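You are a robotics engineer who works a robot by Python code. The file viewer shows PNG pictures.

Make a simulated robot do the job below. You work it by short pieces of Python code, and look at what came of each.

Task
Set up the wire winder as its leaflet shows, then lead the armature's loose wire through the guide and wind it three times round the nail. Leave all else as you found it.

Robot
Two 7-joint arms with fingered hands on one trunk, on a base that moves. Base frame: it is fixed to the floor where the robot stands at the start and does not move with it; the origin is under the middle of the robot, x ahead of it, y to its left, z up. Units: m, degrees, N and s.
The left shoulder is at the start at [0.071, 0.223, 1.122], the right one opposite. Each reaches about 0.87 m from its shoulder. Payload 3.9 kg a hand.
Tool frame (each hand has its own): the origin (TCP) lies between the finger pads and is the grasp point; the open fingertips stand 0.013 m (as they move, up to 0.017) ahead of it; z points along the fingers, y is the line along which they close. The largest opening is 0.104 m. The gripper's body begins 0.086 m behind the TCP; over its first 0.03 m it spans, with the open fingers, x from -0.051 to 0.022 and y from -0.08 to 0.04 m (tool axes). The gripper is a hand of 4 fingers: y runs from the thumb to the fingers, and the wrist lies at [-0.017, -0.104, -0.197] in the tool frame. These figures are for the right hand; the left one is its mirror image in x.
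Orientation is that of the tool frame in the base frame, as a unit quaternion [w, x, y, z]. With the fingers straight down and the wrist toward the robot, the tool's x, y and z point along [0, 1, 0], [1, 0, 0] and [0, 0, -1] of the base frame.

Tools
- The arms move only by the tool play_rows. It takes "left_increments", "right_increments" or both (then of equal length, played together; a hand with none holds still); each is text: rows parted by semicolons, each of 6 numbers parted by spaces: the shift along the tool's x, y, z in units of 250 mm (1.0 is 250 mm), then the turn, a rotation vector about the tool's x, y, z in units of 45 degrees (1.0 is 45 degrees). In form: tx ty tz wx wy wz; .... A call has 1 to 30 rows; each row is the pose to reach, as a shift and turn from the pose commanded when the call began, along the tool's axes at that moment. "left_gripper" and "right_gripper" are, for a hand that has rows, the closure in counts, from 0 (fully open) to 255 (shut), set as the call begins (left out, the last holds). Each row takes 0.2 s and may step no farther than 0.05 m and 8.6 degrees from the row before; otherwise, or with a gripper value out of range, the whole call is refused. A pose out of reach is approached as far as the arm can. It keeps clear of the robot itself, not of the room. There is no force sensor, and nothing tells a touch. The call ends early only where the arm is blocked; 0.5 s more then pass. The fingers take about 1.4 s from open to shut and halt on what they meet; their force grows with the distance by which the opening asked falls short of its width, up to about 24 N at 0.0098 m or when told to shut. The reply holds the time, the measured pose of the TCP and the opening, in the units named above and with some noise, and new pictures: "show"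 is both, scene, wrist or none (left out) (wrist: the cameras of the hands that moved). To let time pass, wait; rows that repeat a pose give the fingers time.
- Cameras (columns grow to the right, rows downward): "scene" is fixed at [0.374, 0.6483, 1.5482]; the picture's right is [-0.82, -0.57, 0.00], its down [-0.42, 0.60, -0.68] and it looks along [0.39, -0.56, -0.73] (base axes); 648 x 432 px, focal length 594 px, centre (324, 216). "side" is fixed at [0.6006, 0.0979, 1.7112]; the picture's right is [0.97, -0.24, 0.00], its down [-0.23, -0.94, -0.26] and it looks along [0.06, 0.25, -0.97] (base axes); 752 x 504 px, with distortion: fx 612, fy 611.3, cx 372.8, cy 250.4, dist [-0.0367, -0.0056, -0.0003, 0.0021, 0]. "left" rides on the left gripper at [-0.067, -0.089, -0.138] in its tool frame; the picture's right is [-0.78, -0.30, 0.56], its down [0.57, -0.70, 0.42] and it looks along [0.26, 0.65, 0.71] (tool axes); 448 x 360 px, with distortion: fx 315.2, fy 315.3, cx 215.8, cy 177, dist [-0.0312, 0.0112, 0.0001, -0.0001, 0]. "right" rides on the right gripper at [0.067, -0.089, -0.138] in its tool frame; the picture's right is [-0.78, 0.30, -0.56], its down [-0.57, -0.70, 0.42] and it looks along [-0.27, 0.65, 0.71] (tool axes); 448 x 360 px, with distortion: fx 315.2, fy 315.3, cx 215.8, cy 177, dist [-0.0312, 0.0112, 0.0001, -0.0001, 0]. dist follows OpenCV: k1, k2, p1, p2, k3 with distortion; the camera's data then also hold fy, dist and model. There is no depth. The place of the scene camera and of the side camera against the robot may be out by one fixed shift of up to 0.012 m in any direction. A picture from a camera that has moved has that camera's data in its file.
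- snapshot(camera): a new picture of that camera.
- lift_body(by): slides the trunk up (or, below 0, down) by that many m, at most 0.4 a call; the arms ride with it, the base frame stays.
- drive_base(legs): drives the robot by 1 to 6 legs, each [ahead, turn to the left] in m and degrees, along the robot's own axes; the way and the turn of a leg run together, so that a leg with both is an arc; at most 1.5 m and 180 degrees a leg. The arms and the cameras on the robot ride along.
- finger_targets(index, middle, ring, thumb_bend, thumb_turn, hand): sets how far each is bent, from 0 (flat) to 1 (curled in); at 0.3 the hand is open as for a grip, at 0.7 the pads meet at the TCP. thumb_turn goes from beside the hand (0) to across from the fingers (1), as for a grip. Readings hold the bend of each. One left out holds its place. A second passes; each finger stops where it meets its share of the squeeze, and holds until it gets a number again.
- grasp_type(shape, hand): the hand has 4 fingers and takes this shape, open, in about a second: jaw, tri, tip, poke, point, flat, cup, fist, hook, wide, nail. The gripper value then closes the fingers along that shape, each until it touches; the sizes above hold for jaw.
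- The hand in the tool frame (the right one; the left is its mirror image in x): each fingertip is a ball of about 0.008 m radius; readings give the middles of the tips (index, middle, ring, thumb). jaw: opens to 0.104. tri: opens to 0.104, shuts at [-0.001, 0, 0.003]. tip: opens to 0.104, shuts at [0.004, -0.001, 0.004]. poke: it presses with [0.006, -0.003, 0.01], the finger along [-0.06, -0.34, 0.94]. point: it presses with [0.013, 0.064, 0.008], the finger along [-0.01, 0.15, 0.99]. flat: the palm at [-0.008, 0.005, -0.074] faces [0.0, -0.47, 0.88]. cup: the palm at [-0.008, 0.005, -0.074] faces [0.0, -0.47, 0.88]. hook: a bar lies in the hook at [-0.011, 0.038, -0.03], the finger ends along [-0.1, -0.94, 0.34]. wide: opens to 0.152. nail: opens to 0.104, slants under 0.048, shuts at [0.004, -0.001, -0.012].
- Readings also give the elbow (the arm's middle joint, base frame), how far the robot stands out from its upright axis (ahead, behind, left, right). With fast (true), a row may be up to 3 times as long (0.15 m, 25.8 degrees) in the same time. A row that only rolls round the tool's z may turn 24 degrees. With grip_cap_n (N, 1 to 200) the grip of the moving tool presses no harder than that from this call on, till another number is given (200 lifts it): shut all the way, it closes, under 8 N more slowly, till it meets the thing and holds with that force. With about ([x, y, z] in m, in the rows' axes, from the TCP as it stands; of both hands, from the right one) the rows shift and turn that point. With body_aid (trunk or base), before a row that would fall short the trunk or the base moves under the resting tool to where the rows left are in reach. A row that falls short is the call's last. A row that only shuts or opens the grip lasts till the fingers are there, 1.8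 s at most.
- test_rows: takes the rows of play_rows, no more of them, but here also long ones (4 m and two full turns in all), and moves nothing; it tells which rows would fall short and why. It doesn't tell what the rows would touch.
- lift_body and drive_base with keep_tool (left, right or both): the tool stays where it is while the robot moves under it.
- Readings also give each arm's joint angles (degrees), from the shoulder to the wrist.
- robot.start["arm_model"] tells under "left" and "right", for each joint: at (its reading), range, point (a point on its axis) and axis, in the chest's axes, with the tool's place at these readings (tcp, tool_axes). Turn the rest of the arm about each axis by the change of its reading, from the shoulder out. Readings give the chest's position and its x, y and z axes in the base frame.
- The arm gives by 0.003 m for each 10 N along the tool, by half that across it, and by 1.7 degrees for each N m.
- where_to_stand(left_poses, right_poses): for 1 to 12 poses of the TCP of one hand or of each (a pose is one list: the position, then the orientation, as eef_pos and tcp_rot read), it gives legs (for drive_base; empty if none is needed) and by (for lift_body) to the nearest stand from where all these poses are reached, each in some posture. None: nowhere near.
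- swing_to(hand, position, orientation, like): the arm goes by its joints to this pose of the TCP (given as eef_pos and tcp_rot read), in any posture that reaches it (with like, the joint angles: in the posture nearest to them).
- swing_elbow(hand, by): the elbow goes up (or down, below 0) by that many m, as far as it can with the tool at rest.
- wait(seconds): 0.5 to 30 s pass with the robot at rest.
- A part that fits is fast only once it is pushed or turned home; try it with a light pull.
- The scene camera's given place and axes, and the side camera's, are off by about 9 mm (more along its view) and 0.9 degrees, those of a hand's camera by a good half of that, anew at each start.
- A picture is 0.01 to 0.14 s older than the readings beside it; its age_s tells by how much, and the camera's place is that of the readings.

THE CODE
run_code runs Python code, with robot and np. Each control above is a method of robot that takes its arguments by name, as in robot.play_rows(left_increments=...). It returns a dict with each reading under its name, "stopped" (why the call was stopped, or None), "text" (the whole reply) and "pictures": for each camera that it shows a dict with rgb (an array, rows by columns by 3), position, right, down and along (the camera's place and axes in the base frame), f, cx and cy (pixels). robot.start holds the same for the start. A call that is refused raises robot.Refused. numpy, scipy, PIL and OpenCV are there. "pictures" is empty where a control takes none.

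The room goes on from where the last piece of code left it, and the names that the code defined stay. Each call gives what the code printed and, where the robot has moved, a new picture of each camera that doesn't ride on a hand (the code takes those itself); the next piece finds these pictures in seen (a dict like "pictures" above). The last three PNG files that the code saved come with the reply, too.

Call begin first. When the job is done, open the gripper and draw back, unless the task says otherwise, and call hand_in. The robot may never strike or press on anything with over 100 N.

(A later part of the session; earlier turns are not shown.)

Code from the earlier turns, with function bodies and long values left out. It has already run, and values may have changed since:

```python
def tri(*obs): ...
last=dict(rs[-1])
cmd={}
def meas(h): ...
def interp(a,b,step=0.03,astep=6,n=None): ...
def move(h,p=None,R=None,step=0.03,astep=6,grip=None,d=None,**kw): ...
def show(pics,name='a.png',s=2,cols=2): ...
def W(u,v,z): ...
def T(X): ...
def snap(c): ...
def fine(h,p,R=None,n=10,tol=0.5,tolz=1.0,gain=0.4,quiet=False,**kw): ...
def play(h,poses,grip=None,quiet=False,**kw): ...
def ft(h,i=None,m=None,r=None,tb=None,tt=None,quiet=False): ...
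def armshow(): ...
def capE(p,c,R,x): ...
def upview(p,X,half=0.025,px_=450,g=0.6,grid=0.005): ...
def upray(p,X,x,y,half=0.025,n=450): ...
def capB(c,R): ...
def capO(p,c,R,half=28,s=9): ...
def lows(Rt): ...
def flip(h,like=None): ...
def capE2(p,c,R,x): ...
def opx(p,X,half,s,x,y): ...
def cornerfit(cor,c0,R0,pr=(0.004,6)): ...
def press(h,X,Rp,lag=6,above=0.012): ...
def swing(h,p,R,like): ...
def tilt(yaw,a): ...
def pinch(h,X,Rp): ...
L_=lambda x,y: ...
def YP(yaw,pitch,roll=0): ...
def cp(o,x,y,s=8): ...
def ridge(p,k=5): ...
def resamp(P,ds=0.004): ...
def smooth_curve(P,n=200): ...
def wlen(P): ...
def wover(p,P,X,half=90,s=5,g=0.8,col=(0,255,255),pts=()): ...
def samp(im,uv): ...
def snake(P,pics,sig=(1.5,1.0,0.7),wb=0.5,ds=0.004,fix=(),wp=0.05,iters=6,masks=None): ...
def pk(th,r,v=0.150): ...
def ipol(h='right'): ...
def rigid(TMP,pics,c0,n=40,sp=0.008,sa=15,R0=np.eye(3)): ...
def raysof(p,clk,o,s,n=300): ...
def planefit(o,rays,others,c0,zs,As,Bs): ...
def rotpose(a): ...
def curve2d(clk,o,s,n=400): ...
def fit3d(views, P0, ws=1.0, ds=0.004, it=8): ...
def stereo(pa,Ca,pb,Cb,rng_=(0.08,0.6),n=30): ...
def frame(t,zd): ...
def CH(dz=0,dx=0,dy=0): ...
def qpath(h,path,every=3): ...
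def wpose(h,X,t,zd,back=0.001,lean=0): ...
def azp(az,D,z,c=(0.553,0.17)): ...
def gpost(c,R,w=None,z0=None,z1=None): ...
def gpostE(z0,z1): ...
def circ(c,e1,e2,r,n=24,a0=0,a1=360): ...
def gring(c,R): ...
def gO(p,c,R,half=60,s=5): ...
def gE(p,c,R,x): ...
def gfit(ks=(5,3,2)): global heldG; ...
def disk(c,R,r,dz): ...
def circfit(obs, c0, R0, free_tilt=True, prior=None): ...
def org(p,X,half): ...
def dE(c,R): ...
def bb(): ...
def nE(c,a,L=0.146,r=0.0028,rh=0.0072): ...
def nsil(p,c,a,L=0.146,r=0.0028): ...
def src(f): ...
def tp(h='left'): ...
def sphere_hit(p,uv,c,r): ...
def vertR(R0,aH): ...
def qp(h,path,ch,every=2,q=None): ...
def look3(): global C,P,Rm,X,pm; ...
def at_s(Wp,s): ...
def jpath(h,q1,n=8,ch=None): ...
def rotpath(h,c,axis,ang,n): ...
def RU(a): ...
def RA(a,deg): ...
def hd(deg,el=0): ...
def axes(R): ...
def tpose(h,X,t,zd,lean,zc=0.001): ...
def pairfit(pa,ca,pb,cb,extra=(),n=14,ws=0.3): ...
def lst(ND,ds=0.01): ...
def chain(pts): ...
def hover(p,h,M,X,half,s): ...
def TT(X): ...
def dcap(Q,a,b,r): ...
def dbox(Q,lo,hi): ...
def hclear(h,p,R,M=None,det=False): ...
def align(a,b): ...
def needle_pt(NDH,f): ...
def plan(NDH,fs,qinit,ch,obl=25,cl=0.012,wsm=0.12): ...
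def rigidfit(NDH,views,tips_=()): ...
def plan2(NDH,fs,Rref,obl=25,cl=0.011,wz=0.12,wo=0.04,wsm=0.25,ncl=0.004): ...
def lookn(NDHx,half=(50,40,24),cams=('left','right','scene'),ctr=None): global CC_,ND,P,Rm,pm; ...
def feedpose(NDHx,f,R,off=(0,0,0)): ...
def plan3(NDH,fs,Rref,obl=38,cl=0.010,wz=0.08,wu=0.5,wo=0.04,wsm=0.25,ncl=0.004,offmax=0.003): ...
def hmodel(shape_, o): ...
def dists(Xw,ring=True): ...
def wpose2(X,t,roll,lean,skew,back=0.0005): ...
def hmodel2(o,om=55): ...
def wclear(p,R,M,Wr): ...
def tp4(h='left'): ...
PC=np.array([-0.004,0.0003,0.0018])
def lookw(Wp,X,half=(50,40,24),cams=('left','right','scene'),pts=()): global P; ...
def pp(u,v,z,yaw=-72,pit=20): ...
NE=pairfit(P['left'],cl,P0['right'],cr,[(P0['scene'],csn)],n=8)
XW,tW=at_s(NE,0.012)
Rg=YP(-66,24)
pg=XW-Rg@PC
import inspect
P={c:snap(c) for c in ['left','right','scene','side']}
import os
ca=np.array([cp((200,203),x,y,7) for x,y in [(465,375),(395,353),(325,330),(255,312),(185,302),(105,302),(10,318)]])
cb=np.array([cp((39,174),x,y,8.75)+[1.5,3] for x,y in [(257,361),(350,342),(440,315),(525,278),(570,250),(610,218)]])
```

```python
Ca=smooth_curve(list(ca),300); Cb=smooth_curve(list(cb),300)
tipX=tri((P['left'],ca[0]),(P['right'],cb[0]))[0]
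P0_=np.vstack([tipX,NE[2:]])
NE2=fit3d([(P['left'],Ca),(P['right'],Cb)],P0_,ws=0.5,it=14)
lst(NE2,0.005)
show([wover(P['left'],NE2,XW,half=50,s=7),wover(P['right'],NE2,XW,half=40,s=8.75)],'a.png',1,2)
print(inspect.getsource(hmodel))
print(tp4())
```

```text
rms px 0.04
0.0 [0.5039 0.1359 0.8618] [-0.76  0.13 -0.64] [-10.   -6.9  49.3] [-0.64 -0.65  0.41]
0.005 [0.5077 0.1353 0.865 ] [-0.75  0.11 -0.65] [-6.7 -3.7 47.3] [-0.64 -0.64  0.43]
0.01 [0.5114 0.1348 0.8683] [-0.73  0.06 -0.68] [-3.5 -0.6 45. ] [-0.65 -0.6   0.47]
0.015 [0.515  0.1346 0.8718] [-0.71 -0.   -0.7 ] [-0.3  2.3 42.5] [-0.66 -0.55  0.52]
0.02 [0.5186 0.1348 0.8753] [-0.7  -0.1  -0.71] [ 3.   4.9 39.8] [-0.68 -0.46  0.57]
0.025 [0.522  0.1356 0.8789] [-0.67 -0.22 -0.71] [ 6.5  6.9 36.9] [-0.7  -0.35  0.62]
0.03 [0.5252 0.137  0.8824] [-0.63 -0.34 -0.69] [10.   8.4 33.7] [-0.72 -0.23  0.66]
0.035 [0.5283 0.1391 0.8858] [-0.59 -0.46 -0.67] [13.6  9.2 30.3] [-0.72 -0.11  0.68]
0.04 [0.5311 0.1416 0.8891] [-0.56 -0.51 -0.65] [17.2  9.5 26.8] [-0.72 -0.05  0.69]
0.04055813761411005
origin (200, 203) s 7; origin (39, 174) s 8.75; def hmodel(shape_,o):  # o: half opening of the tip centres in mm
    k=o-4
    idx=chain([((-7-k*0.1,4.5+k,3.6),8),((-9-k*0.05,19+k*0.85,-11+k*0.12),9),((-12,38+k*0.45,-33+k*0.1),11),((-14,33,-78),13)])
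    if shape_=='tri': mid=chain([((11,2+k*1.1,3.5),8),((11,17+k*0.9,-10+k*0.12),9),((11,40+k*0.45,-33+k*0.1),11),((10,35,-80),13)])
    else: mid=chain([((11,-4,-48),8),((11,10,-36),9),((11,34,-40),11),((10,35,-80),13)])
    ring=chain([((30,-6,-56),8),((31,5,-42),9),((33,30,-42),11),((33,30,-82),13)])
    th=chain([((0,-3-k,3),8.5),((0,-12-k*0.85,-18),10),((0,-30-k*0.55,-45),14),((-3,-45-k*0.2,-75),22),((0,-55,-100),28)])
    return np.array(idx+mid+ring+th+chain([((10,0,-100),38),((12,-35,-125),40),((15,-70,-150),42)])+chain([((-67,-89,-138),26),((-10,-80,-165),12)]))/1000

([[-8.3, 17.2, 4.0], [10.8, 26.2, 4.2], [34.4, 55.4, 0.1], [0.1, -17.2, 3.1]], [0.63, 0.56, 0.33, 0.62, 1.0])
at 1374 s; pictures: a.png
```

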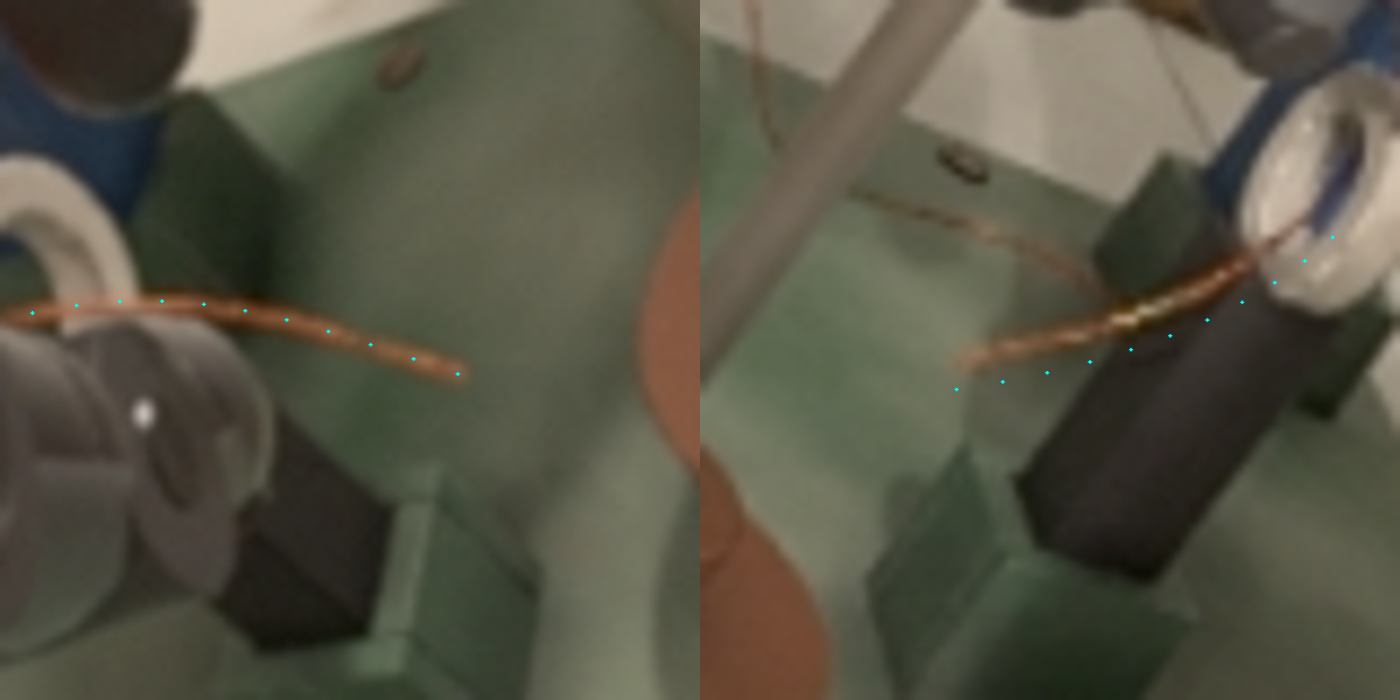

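```python
NE=NE2
def hm3(o,om,orr=55):
    k=o-4; km=om-4; kr=orr-4
    idx=chain([((-7-k*0.1,4.5+k,3.6),8),((-9-k*0.05,19+k*0.85,-11+k*0.0),9),((-12,38+k*0.45,-33-k*0.1),11),((-14,33,-78),13)])
    mid=chain([((11,om,4),8),((11,19+km*0.85,-13),9),((11,38+km*0.45,-37),11),((10,35,-80),13)])
    ring=chain([((34,orr,0),8),((34,19+kr*0.85,-17),9),((34,38+kr*0.45,-42),11),((33,30,-82),13)])
    th=chain([((0,-3-k,3),8.5),((0,-12-k*0.85,-18),10),((0,-30-k*0.55,-45),14),((-3,-45-k*0.2,-75),22),((0,-55,-100),28)])
    return np.array(idx+mid+ring+th+chain([((10,0,-100),38),((12,-35,-125),40),((15,-70,-150),42)])+chain([((-67,-89,-138),26),((-10,-80,-165),12)]))/1000
PC2=np.array([-0.004,0.0003,0.003])
XW,tW=at_s(NE,0.011)
for yaw in (-60,-66,-75,-85):
  for pit in (24,34,44):
    for roll in (0,-12,-24,12):
        R=YP(yaw,pit,roll); p=XW-R@PC2
        a=hclear('left',p,R,hm3(14,26),True); b=hclear('left',p,R,hm3(5,14),True); c=hclear('left',p+0.01*tW,R,hm3(5,3),True)
        t=R.T@tW
        print(yaw,pit,roll,t.round(2),'perp',round(t@np.array([-0.55,0.83,0]),2),min(a.items(),key=lambda x:x[1]),min(b.items(),key=lambda x:x[1]),min(c.items(),key=lambda x:x[1]),'nail',a.get('nail'),c.get('nail'))
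```

```text
-60 24 0 [-0.6  -0.65  0.46] perp -0.21 ('arm', 4) ('guide', -4) ('guide', -7) nail 13 10
-60 24 -12 [-0.49 -0.65  0.57] perp -0.27 ('arm', 3) ('guide', -3) ('guide', -10) nail 29 22
-60 24 -24 [-0.36 -0.65  0.66] perp -0.34 ('arm', 0) ('guide', -1) ('guide', -9) nail 30 22
-60 24 12 [-0.68 -0.65  0.32] perp -0.17 ('nail', -1) ('guide', -5) ('nail', -7) nail -1 -7
-60 34 0 [-0.6  -0.72  0.34] perp -0.27 ('guide', 0) ('guide', -8) ('guide', -5) nail 16 12
-60 34 -12 [-0.52 -0.72  0.46] perp -0.31 ('guide', 2) ('guide', -6) ('guide', -10) nail 29 22
-60 34 -24 [-0.41 -0.72  0.55] perp -0.37 ('guide', 2) ('guide', -3) ('guide', -10) nail 29 22
-60 34 12 [-0.66 -0.72  0.2 ] perp -0.24 ('guide', -1) ('guide', -8) ('guide', -3) nail 3 -1
-60 44 0 [-0.6  -0.77  0.21] perp -0.31 ('guide', -4) ('guide', -9) ('guide', -4) nail 19 13
-60 44 -12 [-0.55 -0.77  0.33] perp -0.34 ('guide', -3) ('guide', -9) ('guide', -9) nail 28 21
-60 44 -24 [-0.47 -0.77  0.43] perp -0.38 ('guide', 0) ('guide', -6) ('guide', -10) nail 29 22
-60 44 12 [-0.63 -0.77  0.08] perp -0.29 ('guide', -5) ('guide', -8) ('guide', -2) nail 7 4
-66 24 0 [-0.64 -0.59  0.48] perp -0.14 ('guide', 4) ('guide', -2) ('guide', -7) nail 13 10
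-66 24 -12 [-0.53 -0.59  0.61] perp -0.2 ('guide', 4) ('guide', -1) ('guide', -9) nail 28 21
-66 24 -24 [-0.39 -0.59  0.7 ] perp -0.28 ('arm', 4) ('guide', -1) ('guide', -8) nail 28 21
-66 24 12 [-0.73 -0.59  0.34] perp -0.09 ('nail', -1) ('guide', -4) ('nail', -6) nail -1 -6
-66 34 0 [-0.64 -0.67  0.37] perp -0.2 ('guide', 2) ('guide', -6) ('guide', -5) nail 18 12
-66 34 -12 [-0.55 -0.67  0.5 ] perp -0.25 ('guide', 3) ('guide', -5) ('guide', -10) nail 28 21
-66 34 -24 [-0.44 -0.67  0.6 ] perp -0.32 ('guide', 3) ('guide', -3) ('guide', -10) nail 28 21
-66 34 12 [-0.71 -0.67  0.23] perp -0.17 ('guide', 1) ('guide', -7) ('guide', -3) nail 5 1
-66 44 0 [-0.64 -0.72  0.25] perp -0.25 ('guide', -2) ('guide', -9) ('guide', -4) nail 19 13
-66 44 -12 [-0.58 -0.72  0.38] perp -0.28 ('guide', -1) ('guide', -9) ('guide', -9) nail 28 21
-66 44 -24 [-0.48 -0.72  0.49] perp -0.33 ('guide', 2) ('guide', -6) ('guide', -10) nail 28 21
-66 44 12 [-0.68 -0.72  0.11] perp -0.23 ('guide', -3) ('guide', -8) ('guide', -3) nail 9 5
-75 24 0 [-0.69 -0.5   0.53] perp -0.03 ('guide', 2) ('guide', 0) ('guide', -5) nail 14 10
-75 24 -12 [-0.56 -0.5   0.66] perp -0.1 ('guide', 2) ('guide', -1) ('guide', -6) nail 26 20
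-75 24 -24 [-0.41 -0.5   0.76] perp -0.19 ('post', 1) ('guide', -3) ('guide', -4) nail 26 20
-75 24 12 [-0.78 -0.5   0.37] perp 0.02 ('nail', 1) ('guide', -1) ('nail', -4) nail 1 -4
-75 34 0 [-0.69 -0.58  0.43] perp -0.1 ('guide', 2) ('guide', -3) ('guide', -5) nail 18 12
-75 34 -12 [-0.58 -0.58  0.57] perp -0.16 ('guide', 2) ('guide', -3) ('guide', -10) nail 26 20
-75 34 -24 [-0.45 -0.58  0.68] perp -0.23 ('post', -10) ('post', -10) ('guide', -9) nail 26 21
-75 34 12 [-0.76 -0.58  0.28] perp -0.06 ('guide', 2) ('guide', -5) ('guide', -4) nail 7 2
-75 44 0 [-0.69 -0.65  0.32] perp -0.16 ('guide', 1) ('guide', -7) ('guide', -5) nail 19 13
-75 44 -12 [-0.61 -0.65  0.46] perp -0.2 ('guide', 1) ('guide', -7) ('guide', -10) nail 26 21
-75 44 -24 [-0.5  -0.65  0.58] perp -0.26 ('post', -12) ('post', -12) ('guide', -10) nail 26 21
-75 44 12 [-0.74 -0.65  0.17] perp -0.13 ('guide', 0) ('guide', -8) ('guide', -4) nail 10 6
-85 24 0 [-0.72 -0.39  0.58] perp 0.08 ('guide', 0) ('guide', -1) ('guide', -3) nail 15 9
-85 24 -12 [-0.58 -0.39  0.71] perp 0.0 ('guide', 0) ('guide', -3) ('guide', -2) nail 24 17
-85 24 -24 [-0.42 -0.39  0.82] perp -0.09 ('post', -5) ('post', -5) ('post', -10) nail 24 20
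-85 24 12 [-0.82 -0.39  0.41] perp 0.13 ('guide', 0) ('guide', -1) ('guide', -4) nail 3 -2
-85 34 0 [-0.72 -0.48  0.5 ] perp -0.0 ('guide', 0) ('guide', -1) ('guide', -4) nail 17 10
-85 34 -12 [-0.6  -0.48  0.64] perp -0.07 ('guide', 0) ('guide', -3) ('guide', -7) nail 24 18
-85 34 -24 [-0.45 -0.48  0.75] perp -0.15 ('post', -23) ('post', -23) ('post', -27) nail 24 20
-85 34 12 [-0.81 -0.48  0.34] perp 0.05 ('guide', 0) ('guide', -2) ('guide', -4) nail 7 2
-85 44 0 [-0.72 -0.56  0.41] perp -0.07 ('guide', 0) ('guide', -5) ('guide', -4) nail 19 13
-85 44 -12 [-0.62 -0.56  0.55] perp -0.12 ('post', -7) ('post', -7) ('guide', -9) nail 24 20
-85 44 -24 [-0.49 -0.56  0.67] perp -0.19 ('post', -35) ('post', -35) ('post', -28) nail 24 20
-85 44 12 [-0.79 -0.56  0.25] perp -0.03 ('guide', 0) ('guide', -6) ('guide', -4) nail 11 6
at 1374 s; pictures: none, as the robot has not moved
```

```python
XW,tW=at_s(NE,0.0095); Rg=YP(-68,24); pg=XW-Rg@PC2
def pp2(u,v,z,yaw=-68,pit=24,roll=0): R=YP(yaw,pit,roll); return W(u,v,z)-R@PC2,R
sw=[(pg,Rg),pp2(0.504,0.1358,0.873),pp2(0.4955,0.139,0.882)]
for p,R in interp(sw[0],sw[1],n=2)+interp(sw[1],sw[2],n=3):
    print(T(p),hclear('left',p,R,hm3(5,18),True),hclear('left',p,R,hm3(5,2),True)['guide'])
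for d in (0.04,0.03,0.02,0.01,0): print(d,hclear('left',pg-d*Rg[:,2],Rg,hm3(16,26),True))
r=move('left',pg-0.02*Rg[:,2],Rg,step=0.01)
r=fine('left',pg-0.008*Rg[:,2],Rg,step=0.005)
lookw(NE,XW)
lst(NE,0.005)
```

```text
[0.5107 0.1382 0.8731] {'arm': 15, 'post': 18, 'nail': 9, 'plate': 23, 'guide': 0} -8
[0.5071 0.1387 0.8756] {'arm': 18, 'post': 20, 'nail': 6, 'plate': 22, 'guide': -1} -4
[0.5043 0.1398 0.8786] {'arm': 21, 'post': 23, 'nail': 4, 'plate': 23, 'guide': -1} -1
[0.5015 0.1408 0.8816] {'arm': 25, 'post': 26, 'nail': 3, 'plate': 25, 'guide': 0} 2
[0.4986 0.1419 0.8846] {'arm': 28, 'post': 29, 'nail': 2, 'plate': 27, 'guide': 2} 5
0.04 {'arm': 33, 'post': 32, 'nail': 12, 'plate': 56, 'guide': 3}
0.03 {'arm': 25, 'post': 28, 'nail': 11, 'plate': 47, 'guide': -2}
0.02 {'arm': 19, 'post': 23, 'nail': 11, 'plate': 38, 'guide': -3}
0.01 {'arm': 14, 'post': 19, 'nail': 11, 'plate': 30, 'guide': 2}
0 {'arm': 12, 'post': 15, 'nail': 13, 'plate': 22, 'guide': 5}
left uvz [0.5104 0.1456 0.8907] err mm [-0.8  0.3  1.8] deg [-0.4 -0.1 -0.1] w 0.0205
left uvz [0.5129 0.1407 0.8778] off [-0.1  0.  -0.1] [0.18 0.07 0.05] w 0.0205 it 4
origin (175, 188) s 6.0; origin (40, 176) s 7.5; origin (412, 289) s 12.5; 0.0 [0.5039 0.1359 0.8618] [-0.76  0.13 -0.64] [-10.1  -5.4  15.1] [-0.65 -0.63  0.42]
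0.005 [0.5077 0.1353 0.865 ] [-0.75  0.11 -0.65] [-6.8 -2.3 13. ] [-0.65 -0.62  0.44]
0.01 [0.5114 0.1348 0.8683] [-0.73  0.06 -0.68] [-3.6  0.7 10.7] [-0.65 -0.58  0.49]
0.015 [0.515  0.1346 0.8718] [-0.71 -0.   -0.7 ] [-0.3  3.5  8.1] [-0.66 -0.53  0.53]
0.02 [0.5186 0.1348 0.8753] [-0.7  -0.1  -0.71] [3.  6.  5.3] [-0.68 -0.44  0.58]
0.025 [0.522  0.1356 0.8789] [-0.67 -0.22 -0.71] [6.5 7.9 2.3] [-0.7  -0.33  0.63]
0.03 [0.5252 0.137  0.8824] [-0.63 -0.34 -0.69] [10.   9.2 -0.9] [-0.71 -0.2   0.67]
0.035 [0.5283 0.1391 0.8858] [-0.59 -0.46 -0.67] [13.6  9.9 -4.4] [-0.71 -0.08  0.69]
0.04 [0.5311 0.1416 0.8891] [-0.56 -0.51 -0.65] [17.2 10.1 -7.9] [-0.71 -0.02  0.7 ]
0.04055813761411005
at 1378 s; pictures: scene, side, a.png
```

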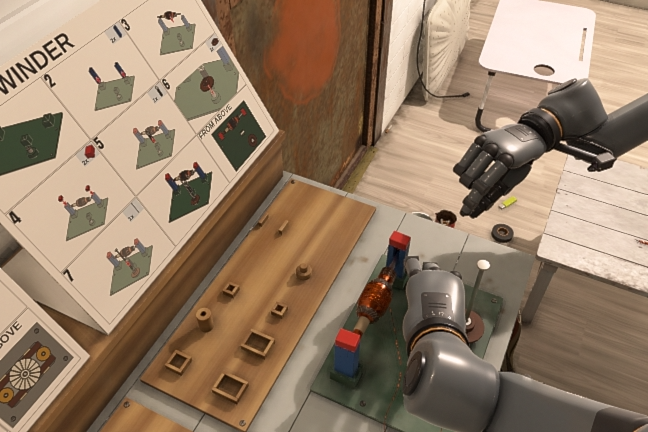

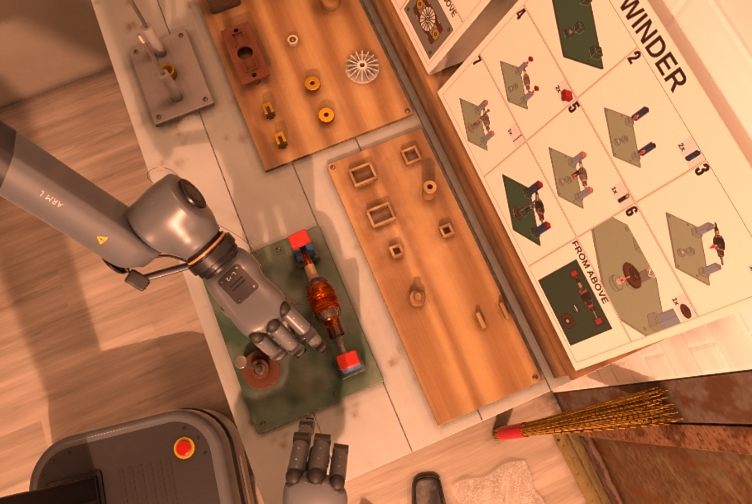

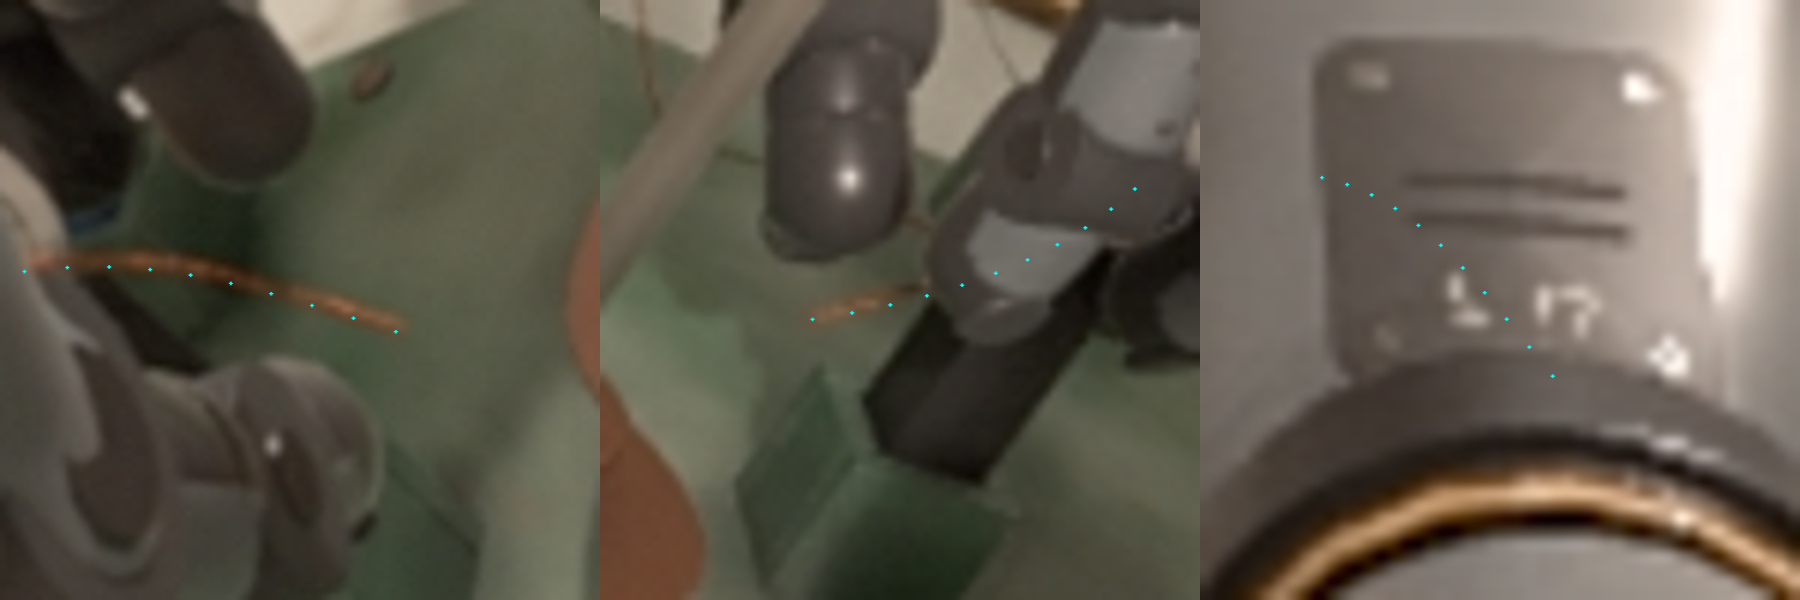

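```python
sw=[(pg,Rg),pp2(0.504,0.1358,0.873,-68,24,-2),pp2(0.4955,0.140,0.883,-68,26,-4)]
for p,R in interp(sw[0],sw[1],n=2)+interp(sw[1],sw[2],n=3):
    print(T(p),hclear('left',p,R,hm3(5,20),True),hclear('left',p,R,hm3(5,2),True)['guide'])
r=fine('left',pg,Rg,step=0.004)
ft('left',i=0.68,tb=0.68,m=0.60)
P={c:snap(c) for c in ['left','right']}
pm,Rm=meas('left'); tt_=[pm+Rm@np.array(x) for x in last['left_fingertips']]
show([wover(P['left'],NE,XW,half=50,s=7,pts=tt_),wover(P['right'],NE,XW,half=40,s=8.75,pts=tt_)],'a.png',1,2)
```

```text
[0.5107 0.1382 0.873 ] {'arm': 15, 'post': 17, 'nail': 11, 'plate': 23, 'guide': 1} -8
[0.5073 0.1387 0.8755] {'arm': 18, 'post': 20, 'nail': 9, 'plate': 22, 'guide': 0} -5
[0.5045 0.1401 0.8788] {'arm': 21, 'post': 23, 'nail': 8, 'plate': 24, 'guide': -1} -2
[0.5017 0.1415 0.882 ] {'arm': 24, 'post': 26, 'nail': 8, 'plate': 26, 'guide': 0} 1
[0.4988 0.1429 0.8853] {'arm': 28, 'post': 30, 'nail': 7, 'plate': 28, 'guide': 2} 4
left uvz [0.5142 0.1375 0.8708] off [ 0.  -0.2  0.2] [ 0.34 -0.16 -0.04] w 0.0205 it 8
[0.68, 0.6, 0.33, 0.67, 1.0] [[-8.6, 9.8, 3.5], [10.2, 21.0, 4.5], [-0.4, -12.5, 2.8]]
origin (168, 182) s 7; origin (40, 176) s 8.75;
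at 1383 s; pictures: scene, side, a.png
```

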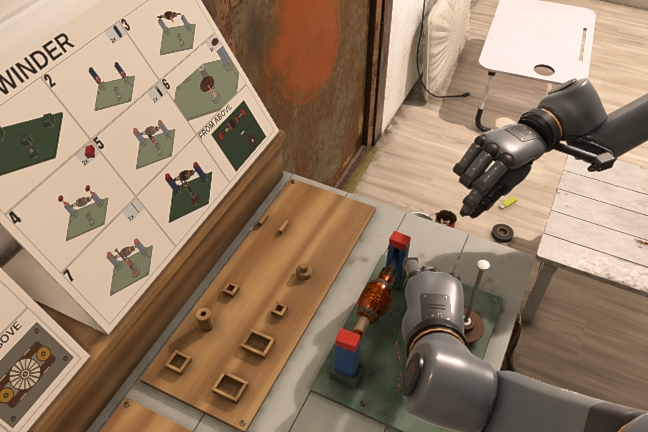

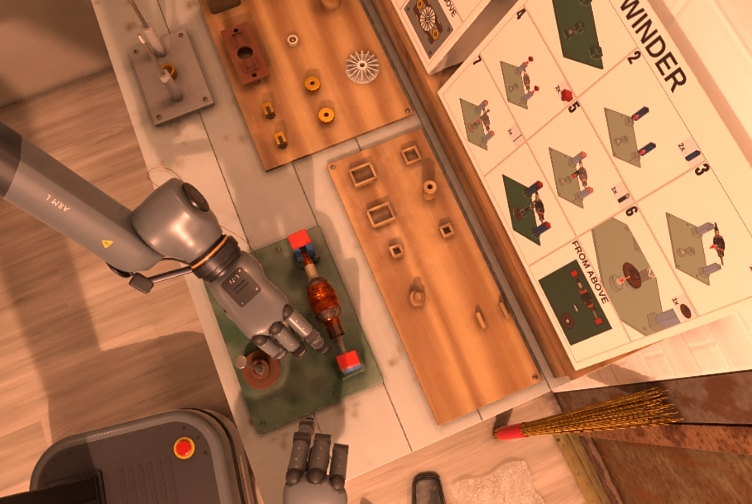

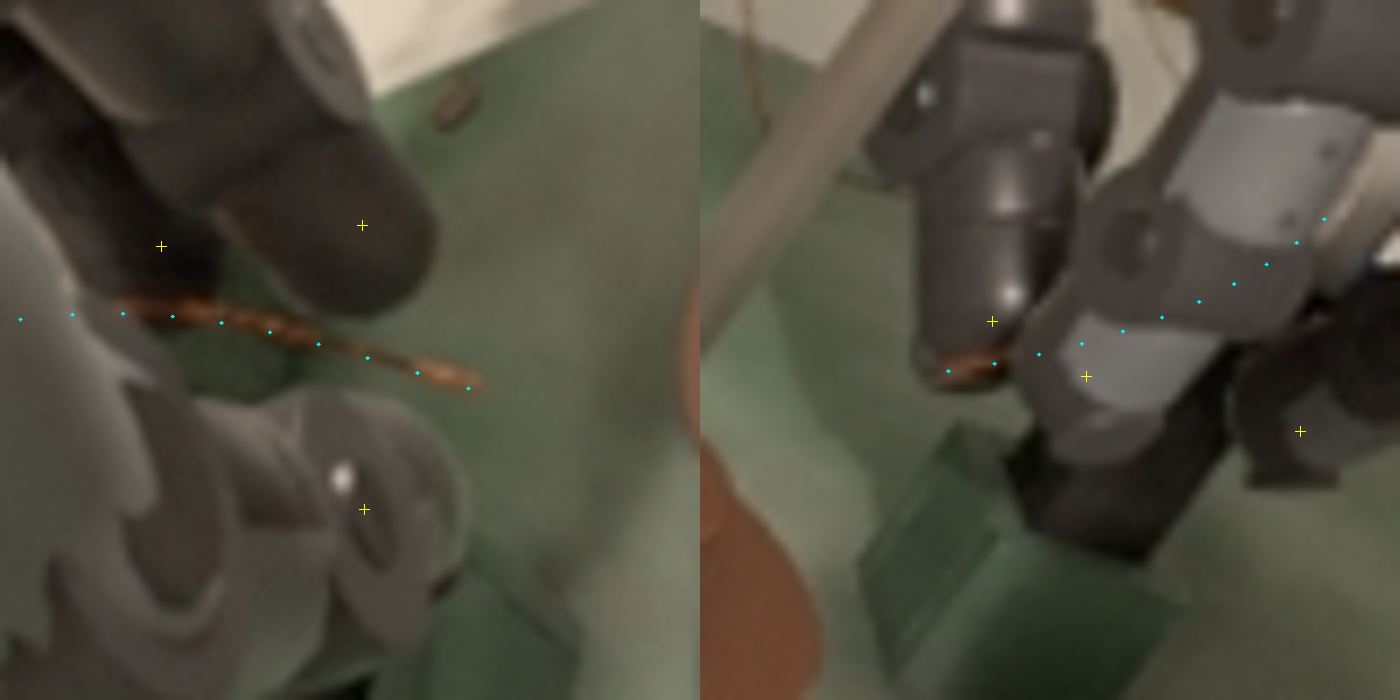

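```python
SN=[]
def sn2(tag=''):
    pm,Rm=meas('left'); SN.append((tag,snap('left'),snap('right'),[pm+Rm@np.array(x) for x in last['left_fingertips']],pm))
ft('left',i=0.722,tb=0.738); sn2('pinch')
off=cmd['left'][0]-pg
path=[(p+off,R) for p,R in interp(sw[0],sw[1],n=2)+interp(sw[1],sw[2],n=3)]
r=play('left',path); sn2('swing'); print(tp())
ft('left',m=0.76); sn2('m1')
ft('left',m=0.76,i=0.74,tb=0.75); sn2('m2')
show([wover(s[1],None,s[4],half=55,s=4,pts=s[3]) for s in SN]+[wover(s[2],None,s[4],half=44,s=5,pts=s[3]) for s in SN],'a.png',1,4)
```

```text
[0.71, 0.6, 0.33, 0.72, 1.0] [[-7.1, 4.8, 2.6], [10.2, 21.0, 4.5], [-0.3, -5.5, 1.0]]
left uvz [0.4992 0.1444 0.8851] err mm [0.  0.5 1.4] deg [-0.1 -0.3 -0.3] w 0.0
[[-7.1, 4.8, 2.6], [10.2, 21.0, 4.5], [0.0, -3.6, 1.1]]
[0.72, 0.74, 0.33, 0.71, 1.0] [[-7.1, 4.8, 2.6], [11.0, 0.4, -3.9], [0.0, -5.3, 1.9]]
[0.72, 0.75, 0.33, 0.72, 1.0] [[-6.8, 3.8, -0.4], [10.4, -2.3, -6.2], [-1.2, -4.7, 0.3]]
origin (154, 179) s 4; origin (153, 183) s 4; origin (153, 183) s 4; origin (153, 183) s 4; origin (40, 169) s 5; origin (32, 146) s 5; origin (33, 146) s 5; origin (32, 146) s 5;
at 1387 s; pictures: scene, side, a.png
```

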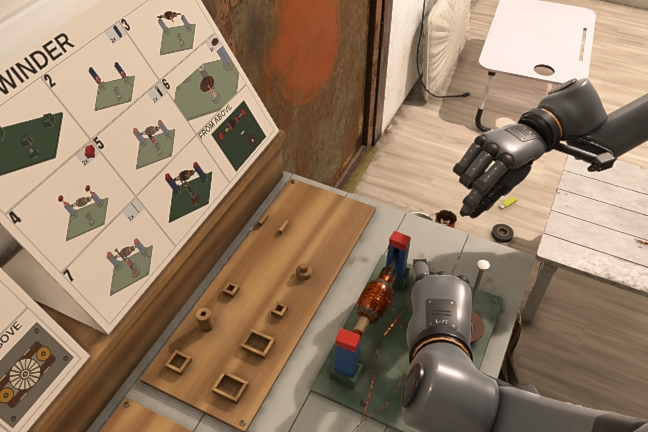

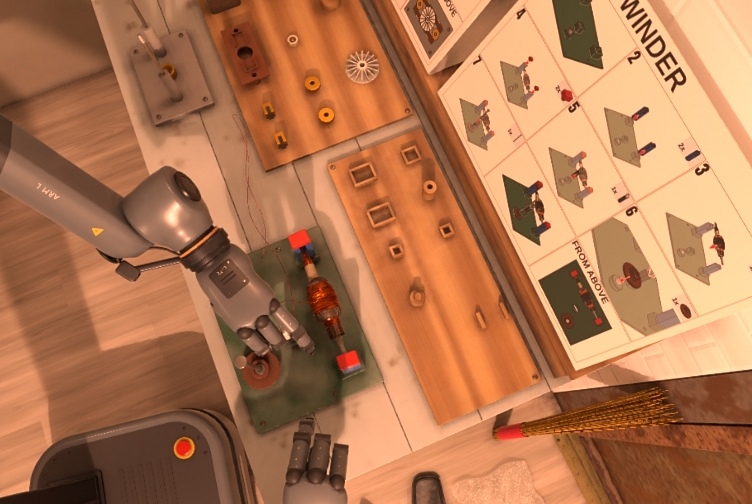

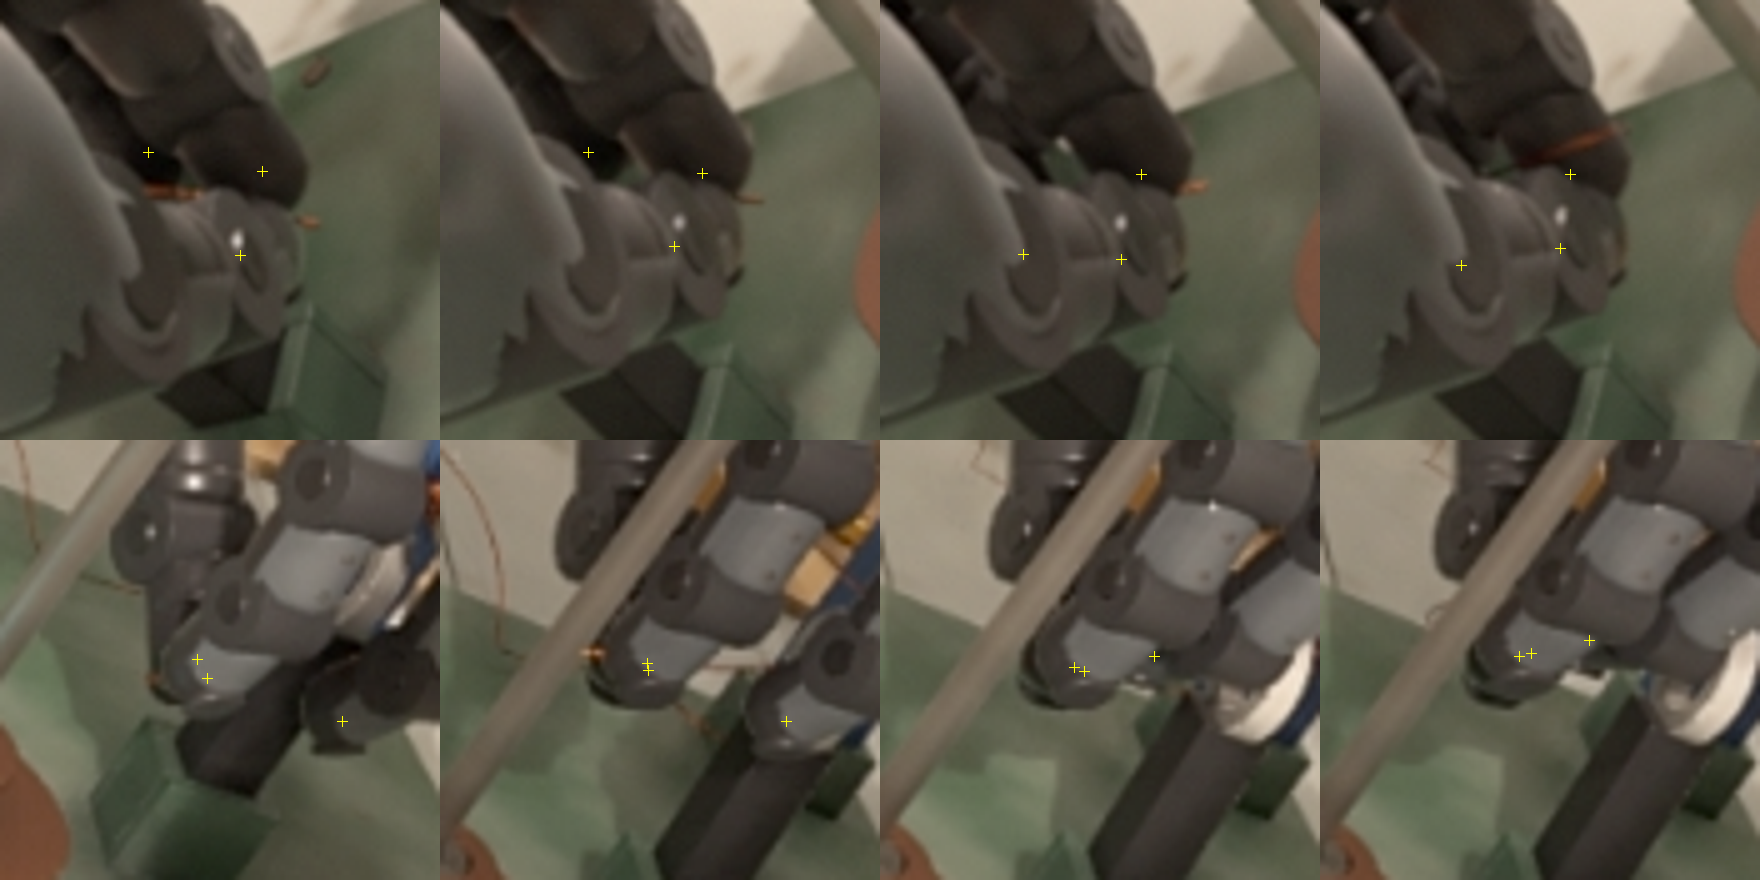

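```python
P={c:snap(c) for c in ['scene','side','left','right']}
pm,Rm=meas('left'); tt_=[pm+Rm@np.array(x) for x in last['left_fingertips']]
print(tp4())
show([wover(P['left'],None,pm,half=60,s=6,pts=tt_,g=0.6),wover(P['right'],None,pm,half=60,s=6,pts=tt_,g=0.6)],'a.png',1,2)
show([wover(P['scene'],None,W(0.54,0.26,0.87),half=110,s=3.6,g=0.8),wover(P['side'],None,W(0.54,0.28,0.87),half=110,s=3.6,g=0.8)],'b.png',1,2)
```

```text
([[-6.8, 3.8, -0.4], [10.4, -2.3, -6.2], [34.4, 55.4, 0.1], [-1.2, -4.7, 0.3]], [0.72, 0.75, 0.33, 0.72, 1.0])
origin (148, 178) s 6; origin (16, 130) s 6; origin (270, 272) s 3.6; origin (152, 131) s 3.6;
at 1387 s; pictures: a.png, b.png
```

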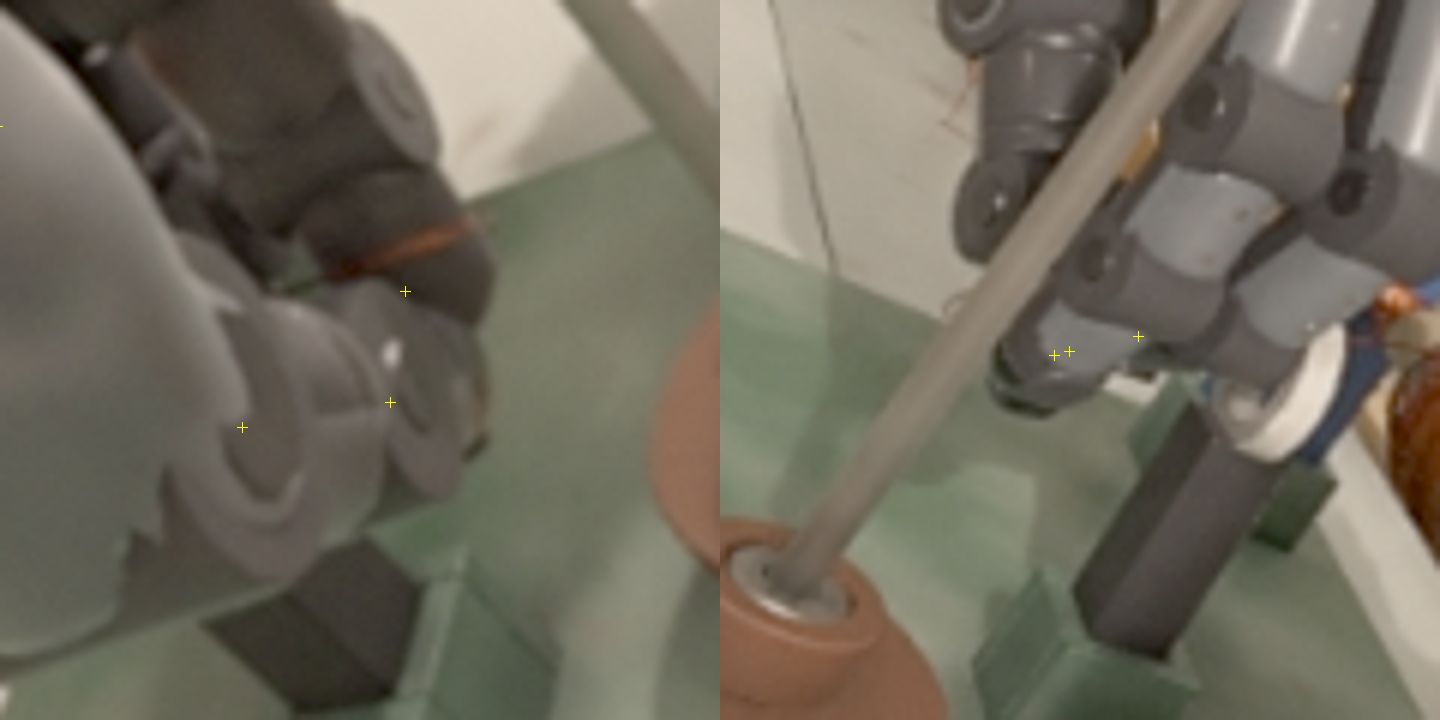

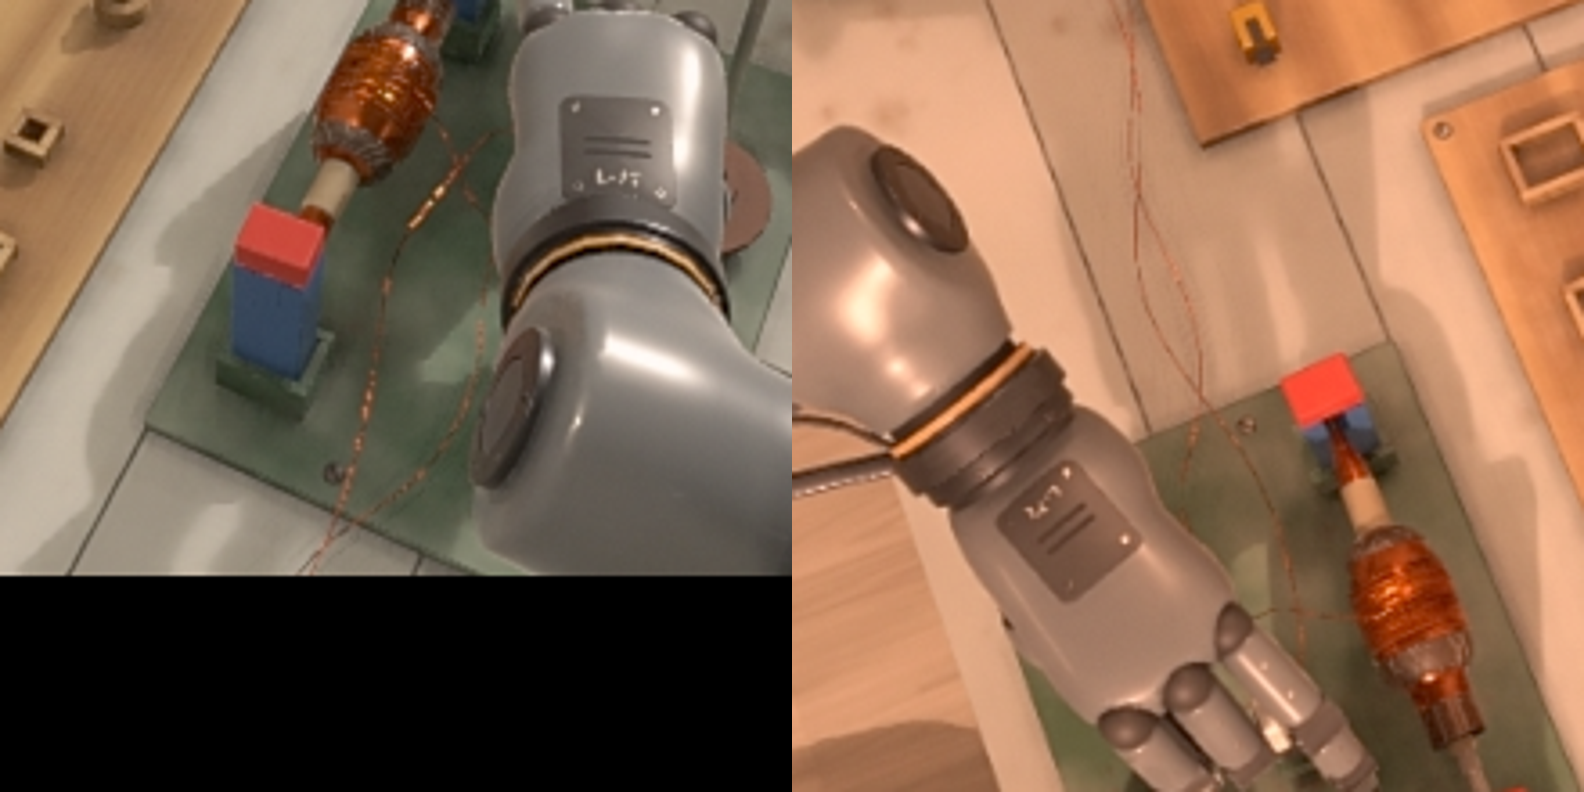

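```python
pl=[sw[2],pp2(0.4875,0.147,0.883,-69,27,-4),pp2(0.478,0.157,0.883,-71,29,-3),pp2(0.463,0.173,0.884,-75,31,0),pp2(0.445,0.187,0.886,-80,33,0),pp2(0.42,0.197,0.888,-85,35,0)]
M3=hm3(5,2)
for a,b in zip(pl[:-1],pl[1:]):
    for p,R in interp(a,b,n=2): print(T(p),hclear('left',p,R,M3,True))
SN=[]; sn2()
r=play('left',[(p+off,R) for p,R in interp(pl[0],pl[1],n=4)]); sn2(); print(tp())
show([wover(s[1],None,s[4],half=55,s=5,pts=s[3],g=0.6) for s in SN]+[wover(s[2],None,s[4],half=55,s=5,pts=s[3],g=0.6) for s in SN],'a.png',1,2)
```

```text
[0.4949 0.1464 0.8853] {'arm': 31, 'post': 35, 'nail': 6, 'plate': 28, 'guide': 8}
[0.4909 0.1499 0.8853] {'arm': 35, 'post': 41, 'nail': 5, 'plate': 29, 'guide': 12}
[0.4861 0.1549 0.8853] {'arm': 39, 'post': 48, 'nail': 5, 'plate': 30, 'guide': 8}
[0.4814 0.1599 0.8853] {'arm': 42, 'post': 55, 'nail': 9, 'plate': 32, 'guide': 5}
[0.4739 0.1678 0.8859] {'arm': 49, 'post': 67, 'nail': 17, 'plate': 38, 'guide': 4}
[0.4664 0.1758 0.8864] {'arm': 56, 'post': 79, 'nail': 28, 'plate': 44, 'guide': 10}
[0.4575 0.1827 0.8874] {'arm': 67, 'post': 90, 'nail': 27, 'plate': 49, 'guide': 20}
[0.4486 0.1896 0.8884] {'arm': 77, 'post': 101, 'nail': 25, 'plate': 50, 'guide': 31}
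[0.4362 0.1944 0.8893] {'arm': 91, 'post': 111, 'nail': 25, 'plate': 51, 'guide': 45}
[0.4238 0.1993 0.8903] {'arm': 106, 'post': 120, 'nail': 30, 'plate': 52, 'guide': 60}
left uvz [0.4908 0.1509 0.8851] err mm [-0.4  0.1  1.4] deg [-0.1 -0.2 -0.5] w 0.0
[[-6.8, 3.8, -0.4], [10.4, -2.3, -6.2], [-1.2, -4.7, 0.3]]
origin (153, 183) s 5; origin (151, 181) s 5; origin (21, 135) s 5; origin (11, 127) s 5;
at 1389 s; pictures: scene, side, a.png
```

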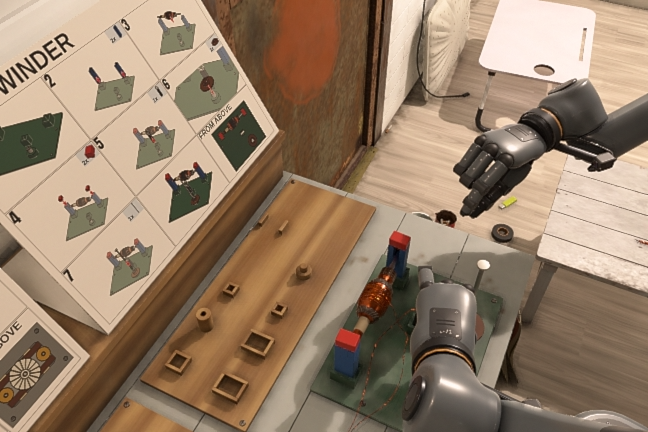

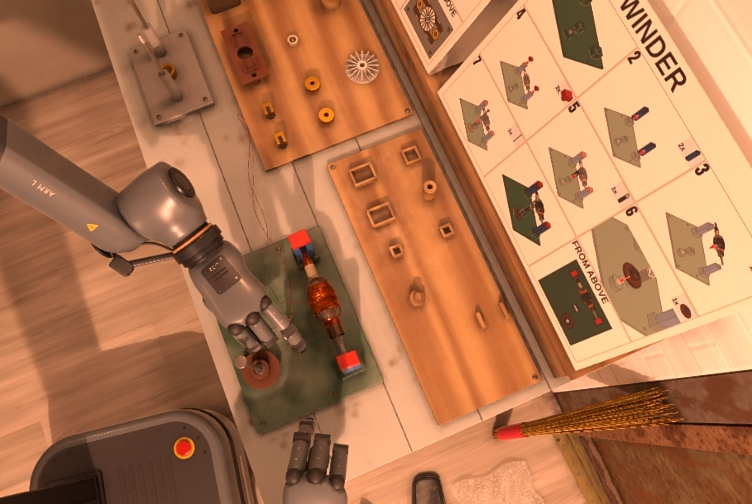

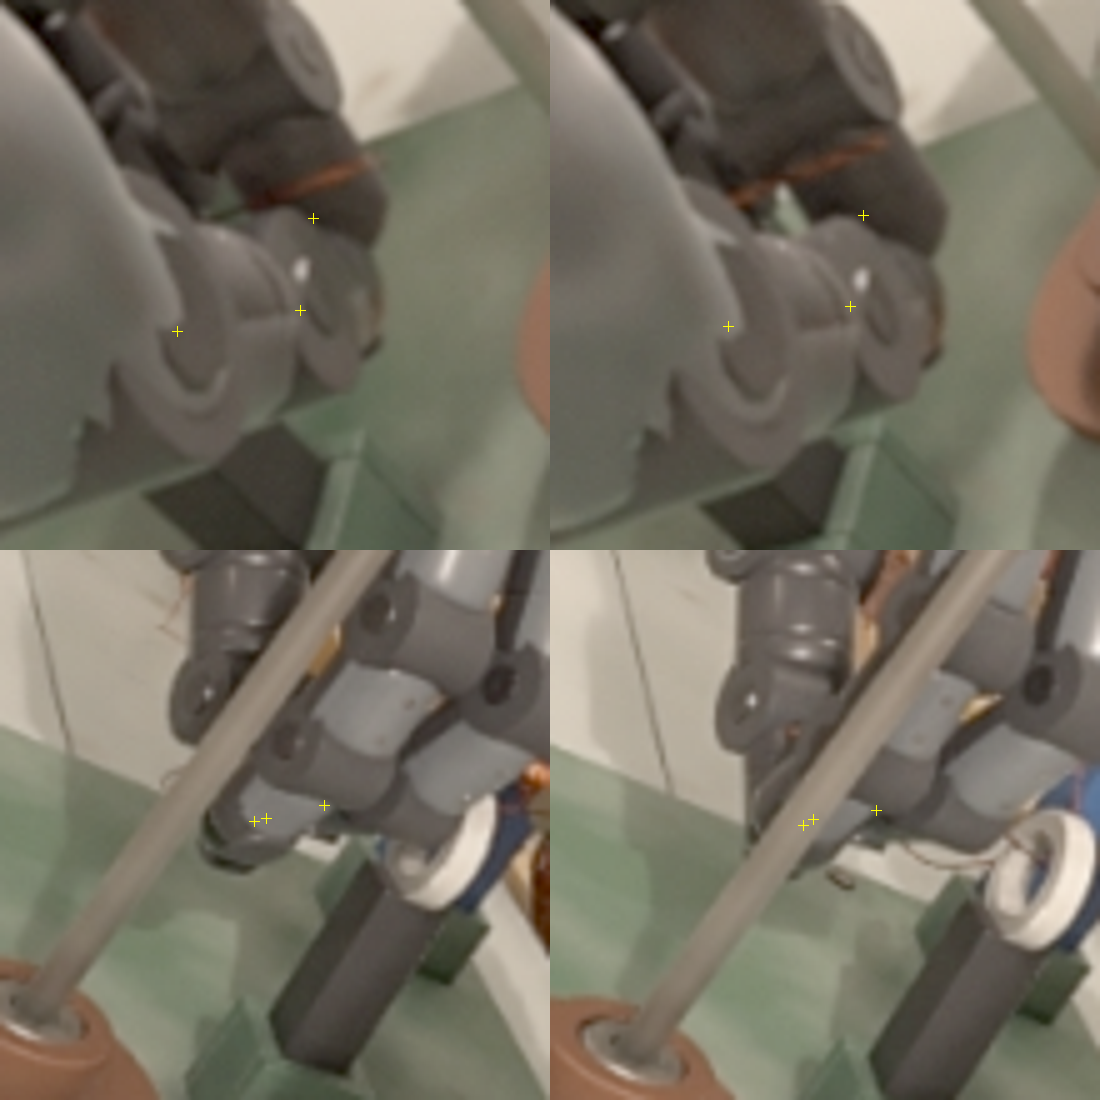

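```python
SN=[]
r=play('left',[(p+off,R) for p,R in interp(pl[1],pl[2],n=3)]); sn2(); print(tp())
mid_=interp(pl[2],pl[3],n=4)
r=play('left',[(p+off,R) for p,R in mid_[:2]]); sn2(); print(tp())
show([wover(s[1],None,s[4],half=55,s=5,pts=s[3],g=0.6) for s in SN]+[wover(s[2],None,s[4],half=55,s=5,pts=s[3],g=0.6) for s in SN],'a.png',1,2)
```

```text
left uvz [0.4812 0.1599 0.8835] err mm [-0.5 -0.9 -0.2] deg [-0.2 -0.2 -0.4] w 0.0
[[-6.8, 3.8, -0.4], [10.4, -2.3, -6.2], [-1.2, -4.7, 0.3]]
left uvz [0.474  0.169  0.8856] err mm [-0.3  0.2  1.4] deg [-0.  -0.2 -0.1] w 0.0
[[-6.8, 3.8, -0.4], [10.4, -2.3, -6.2], [-1.2, -4.7, 0.3]]
origin (156, 182) s 5; origin (155, 181) s 5; origin (-2, 120) s 5; origin (-10, 110) s 5;
at 1390 s; pictures: scene, side, a.png
```

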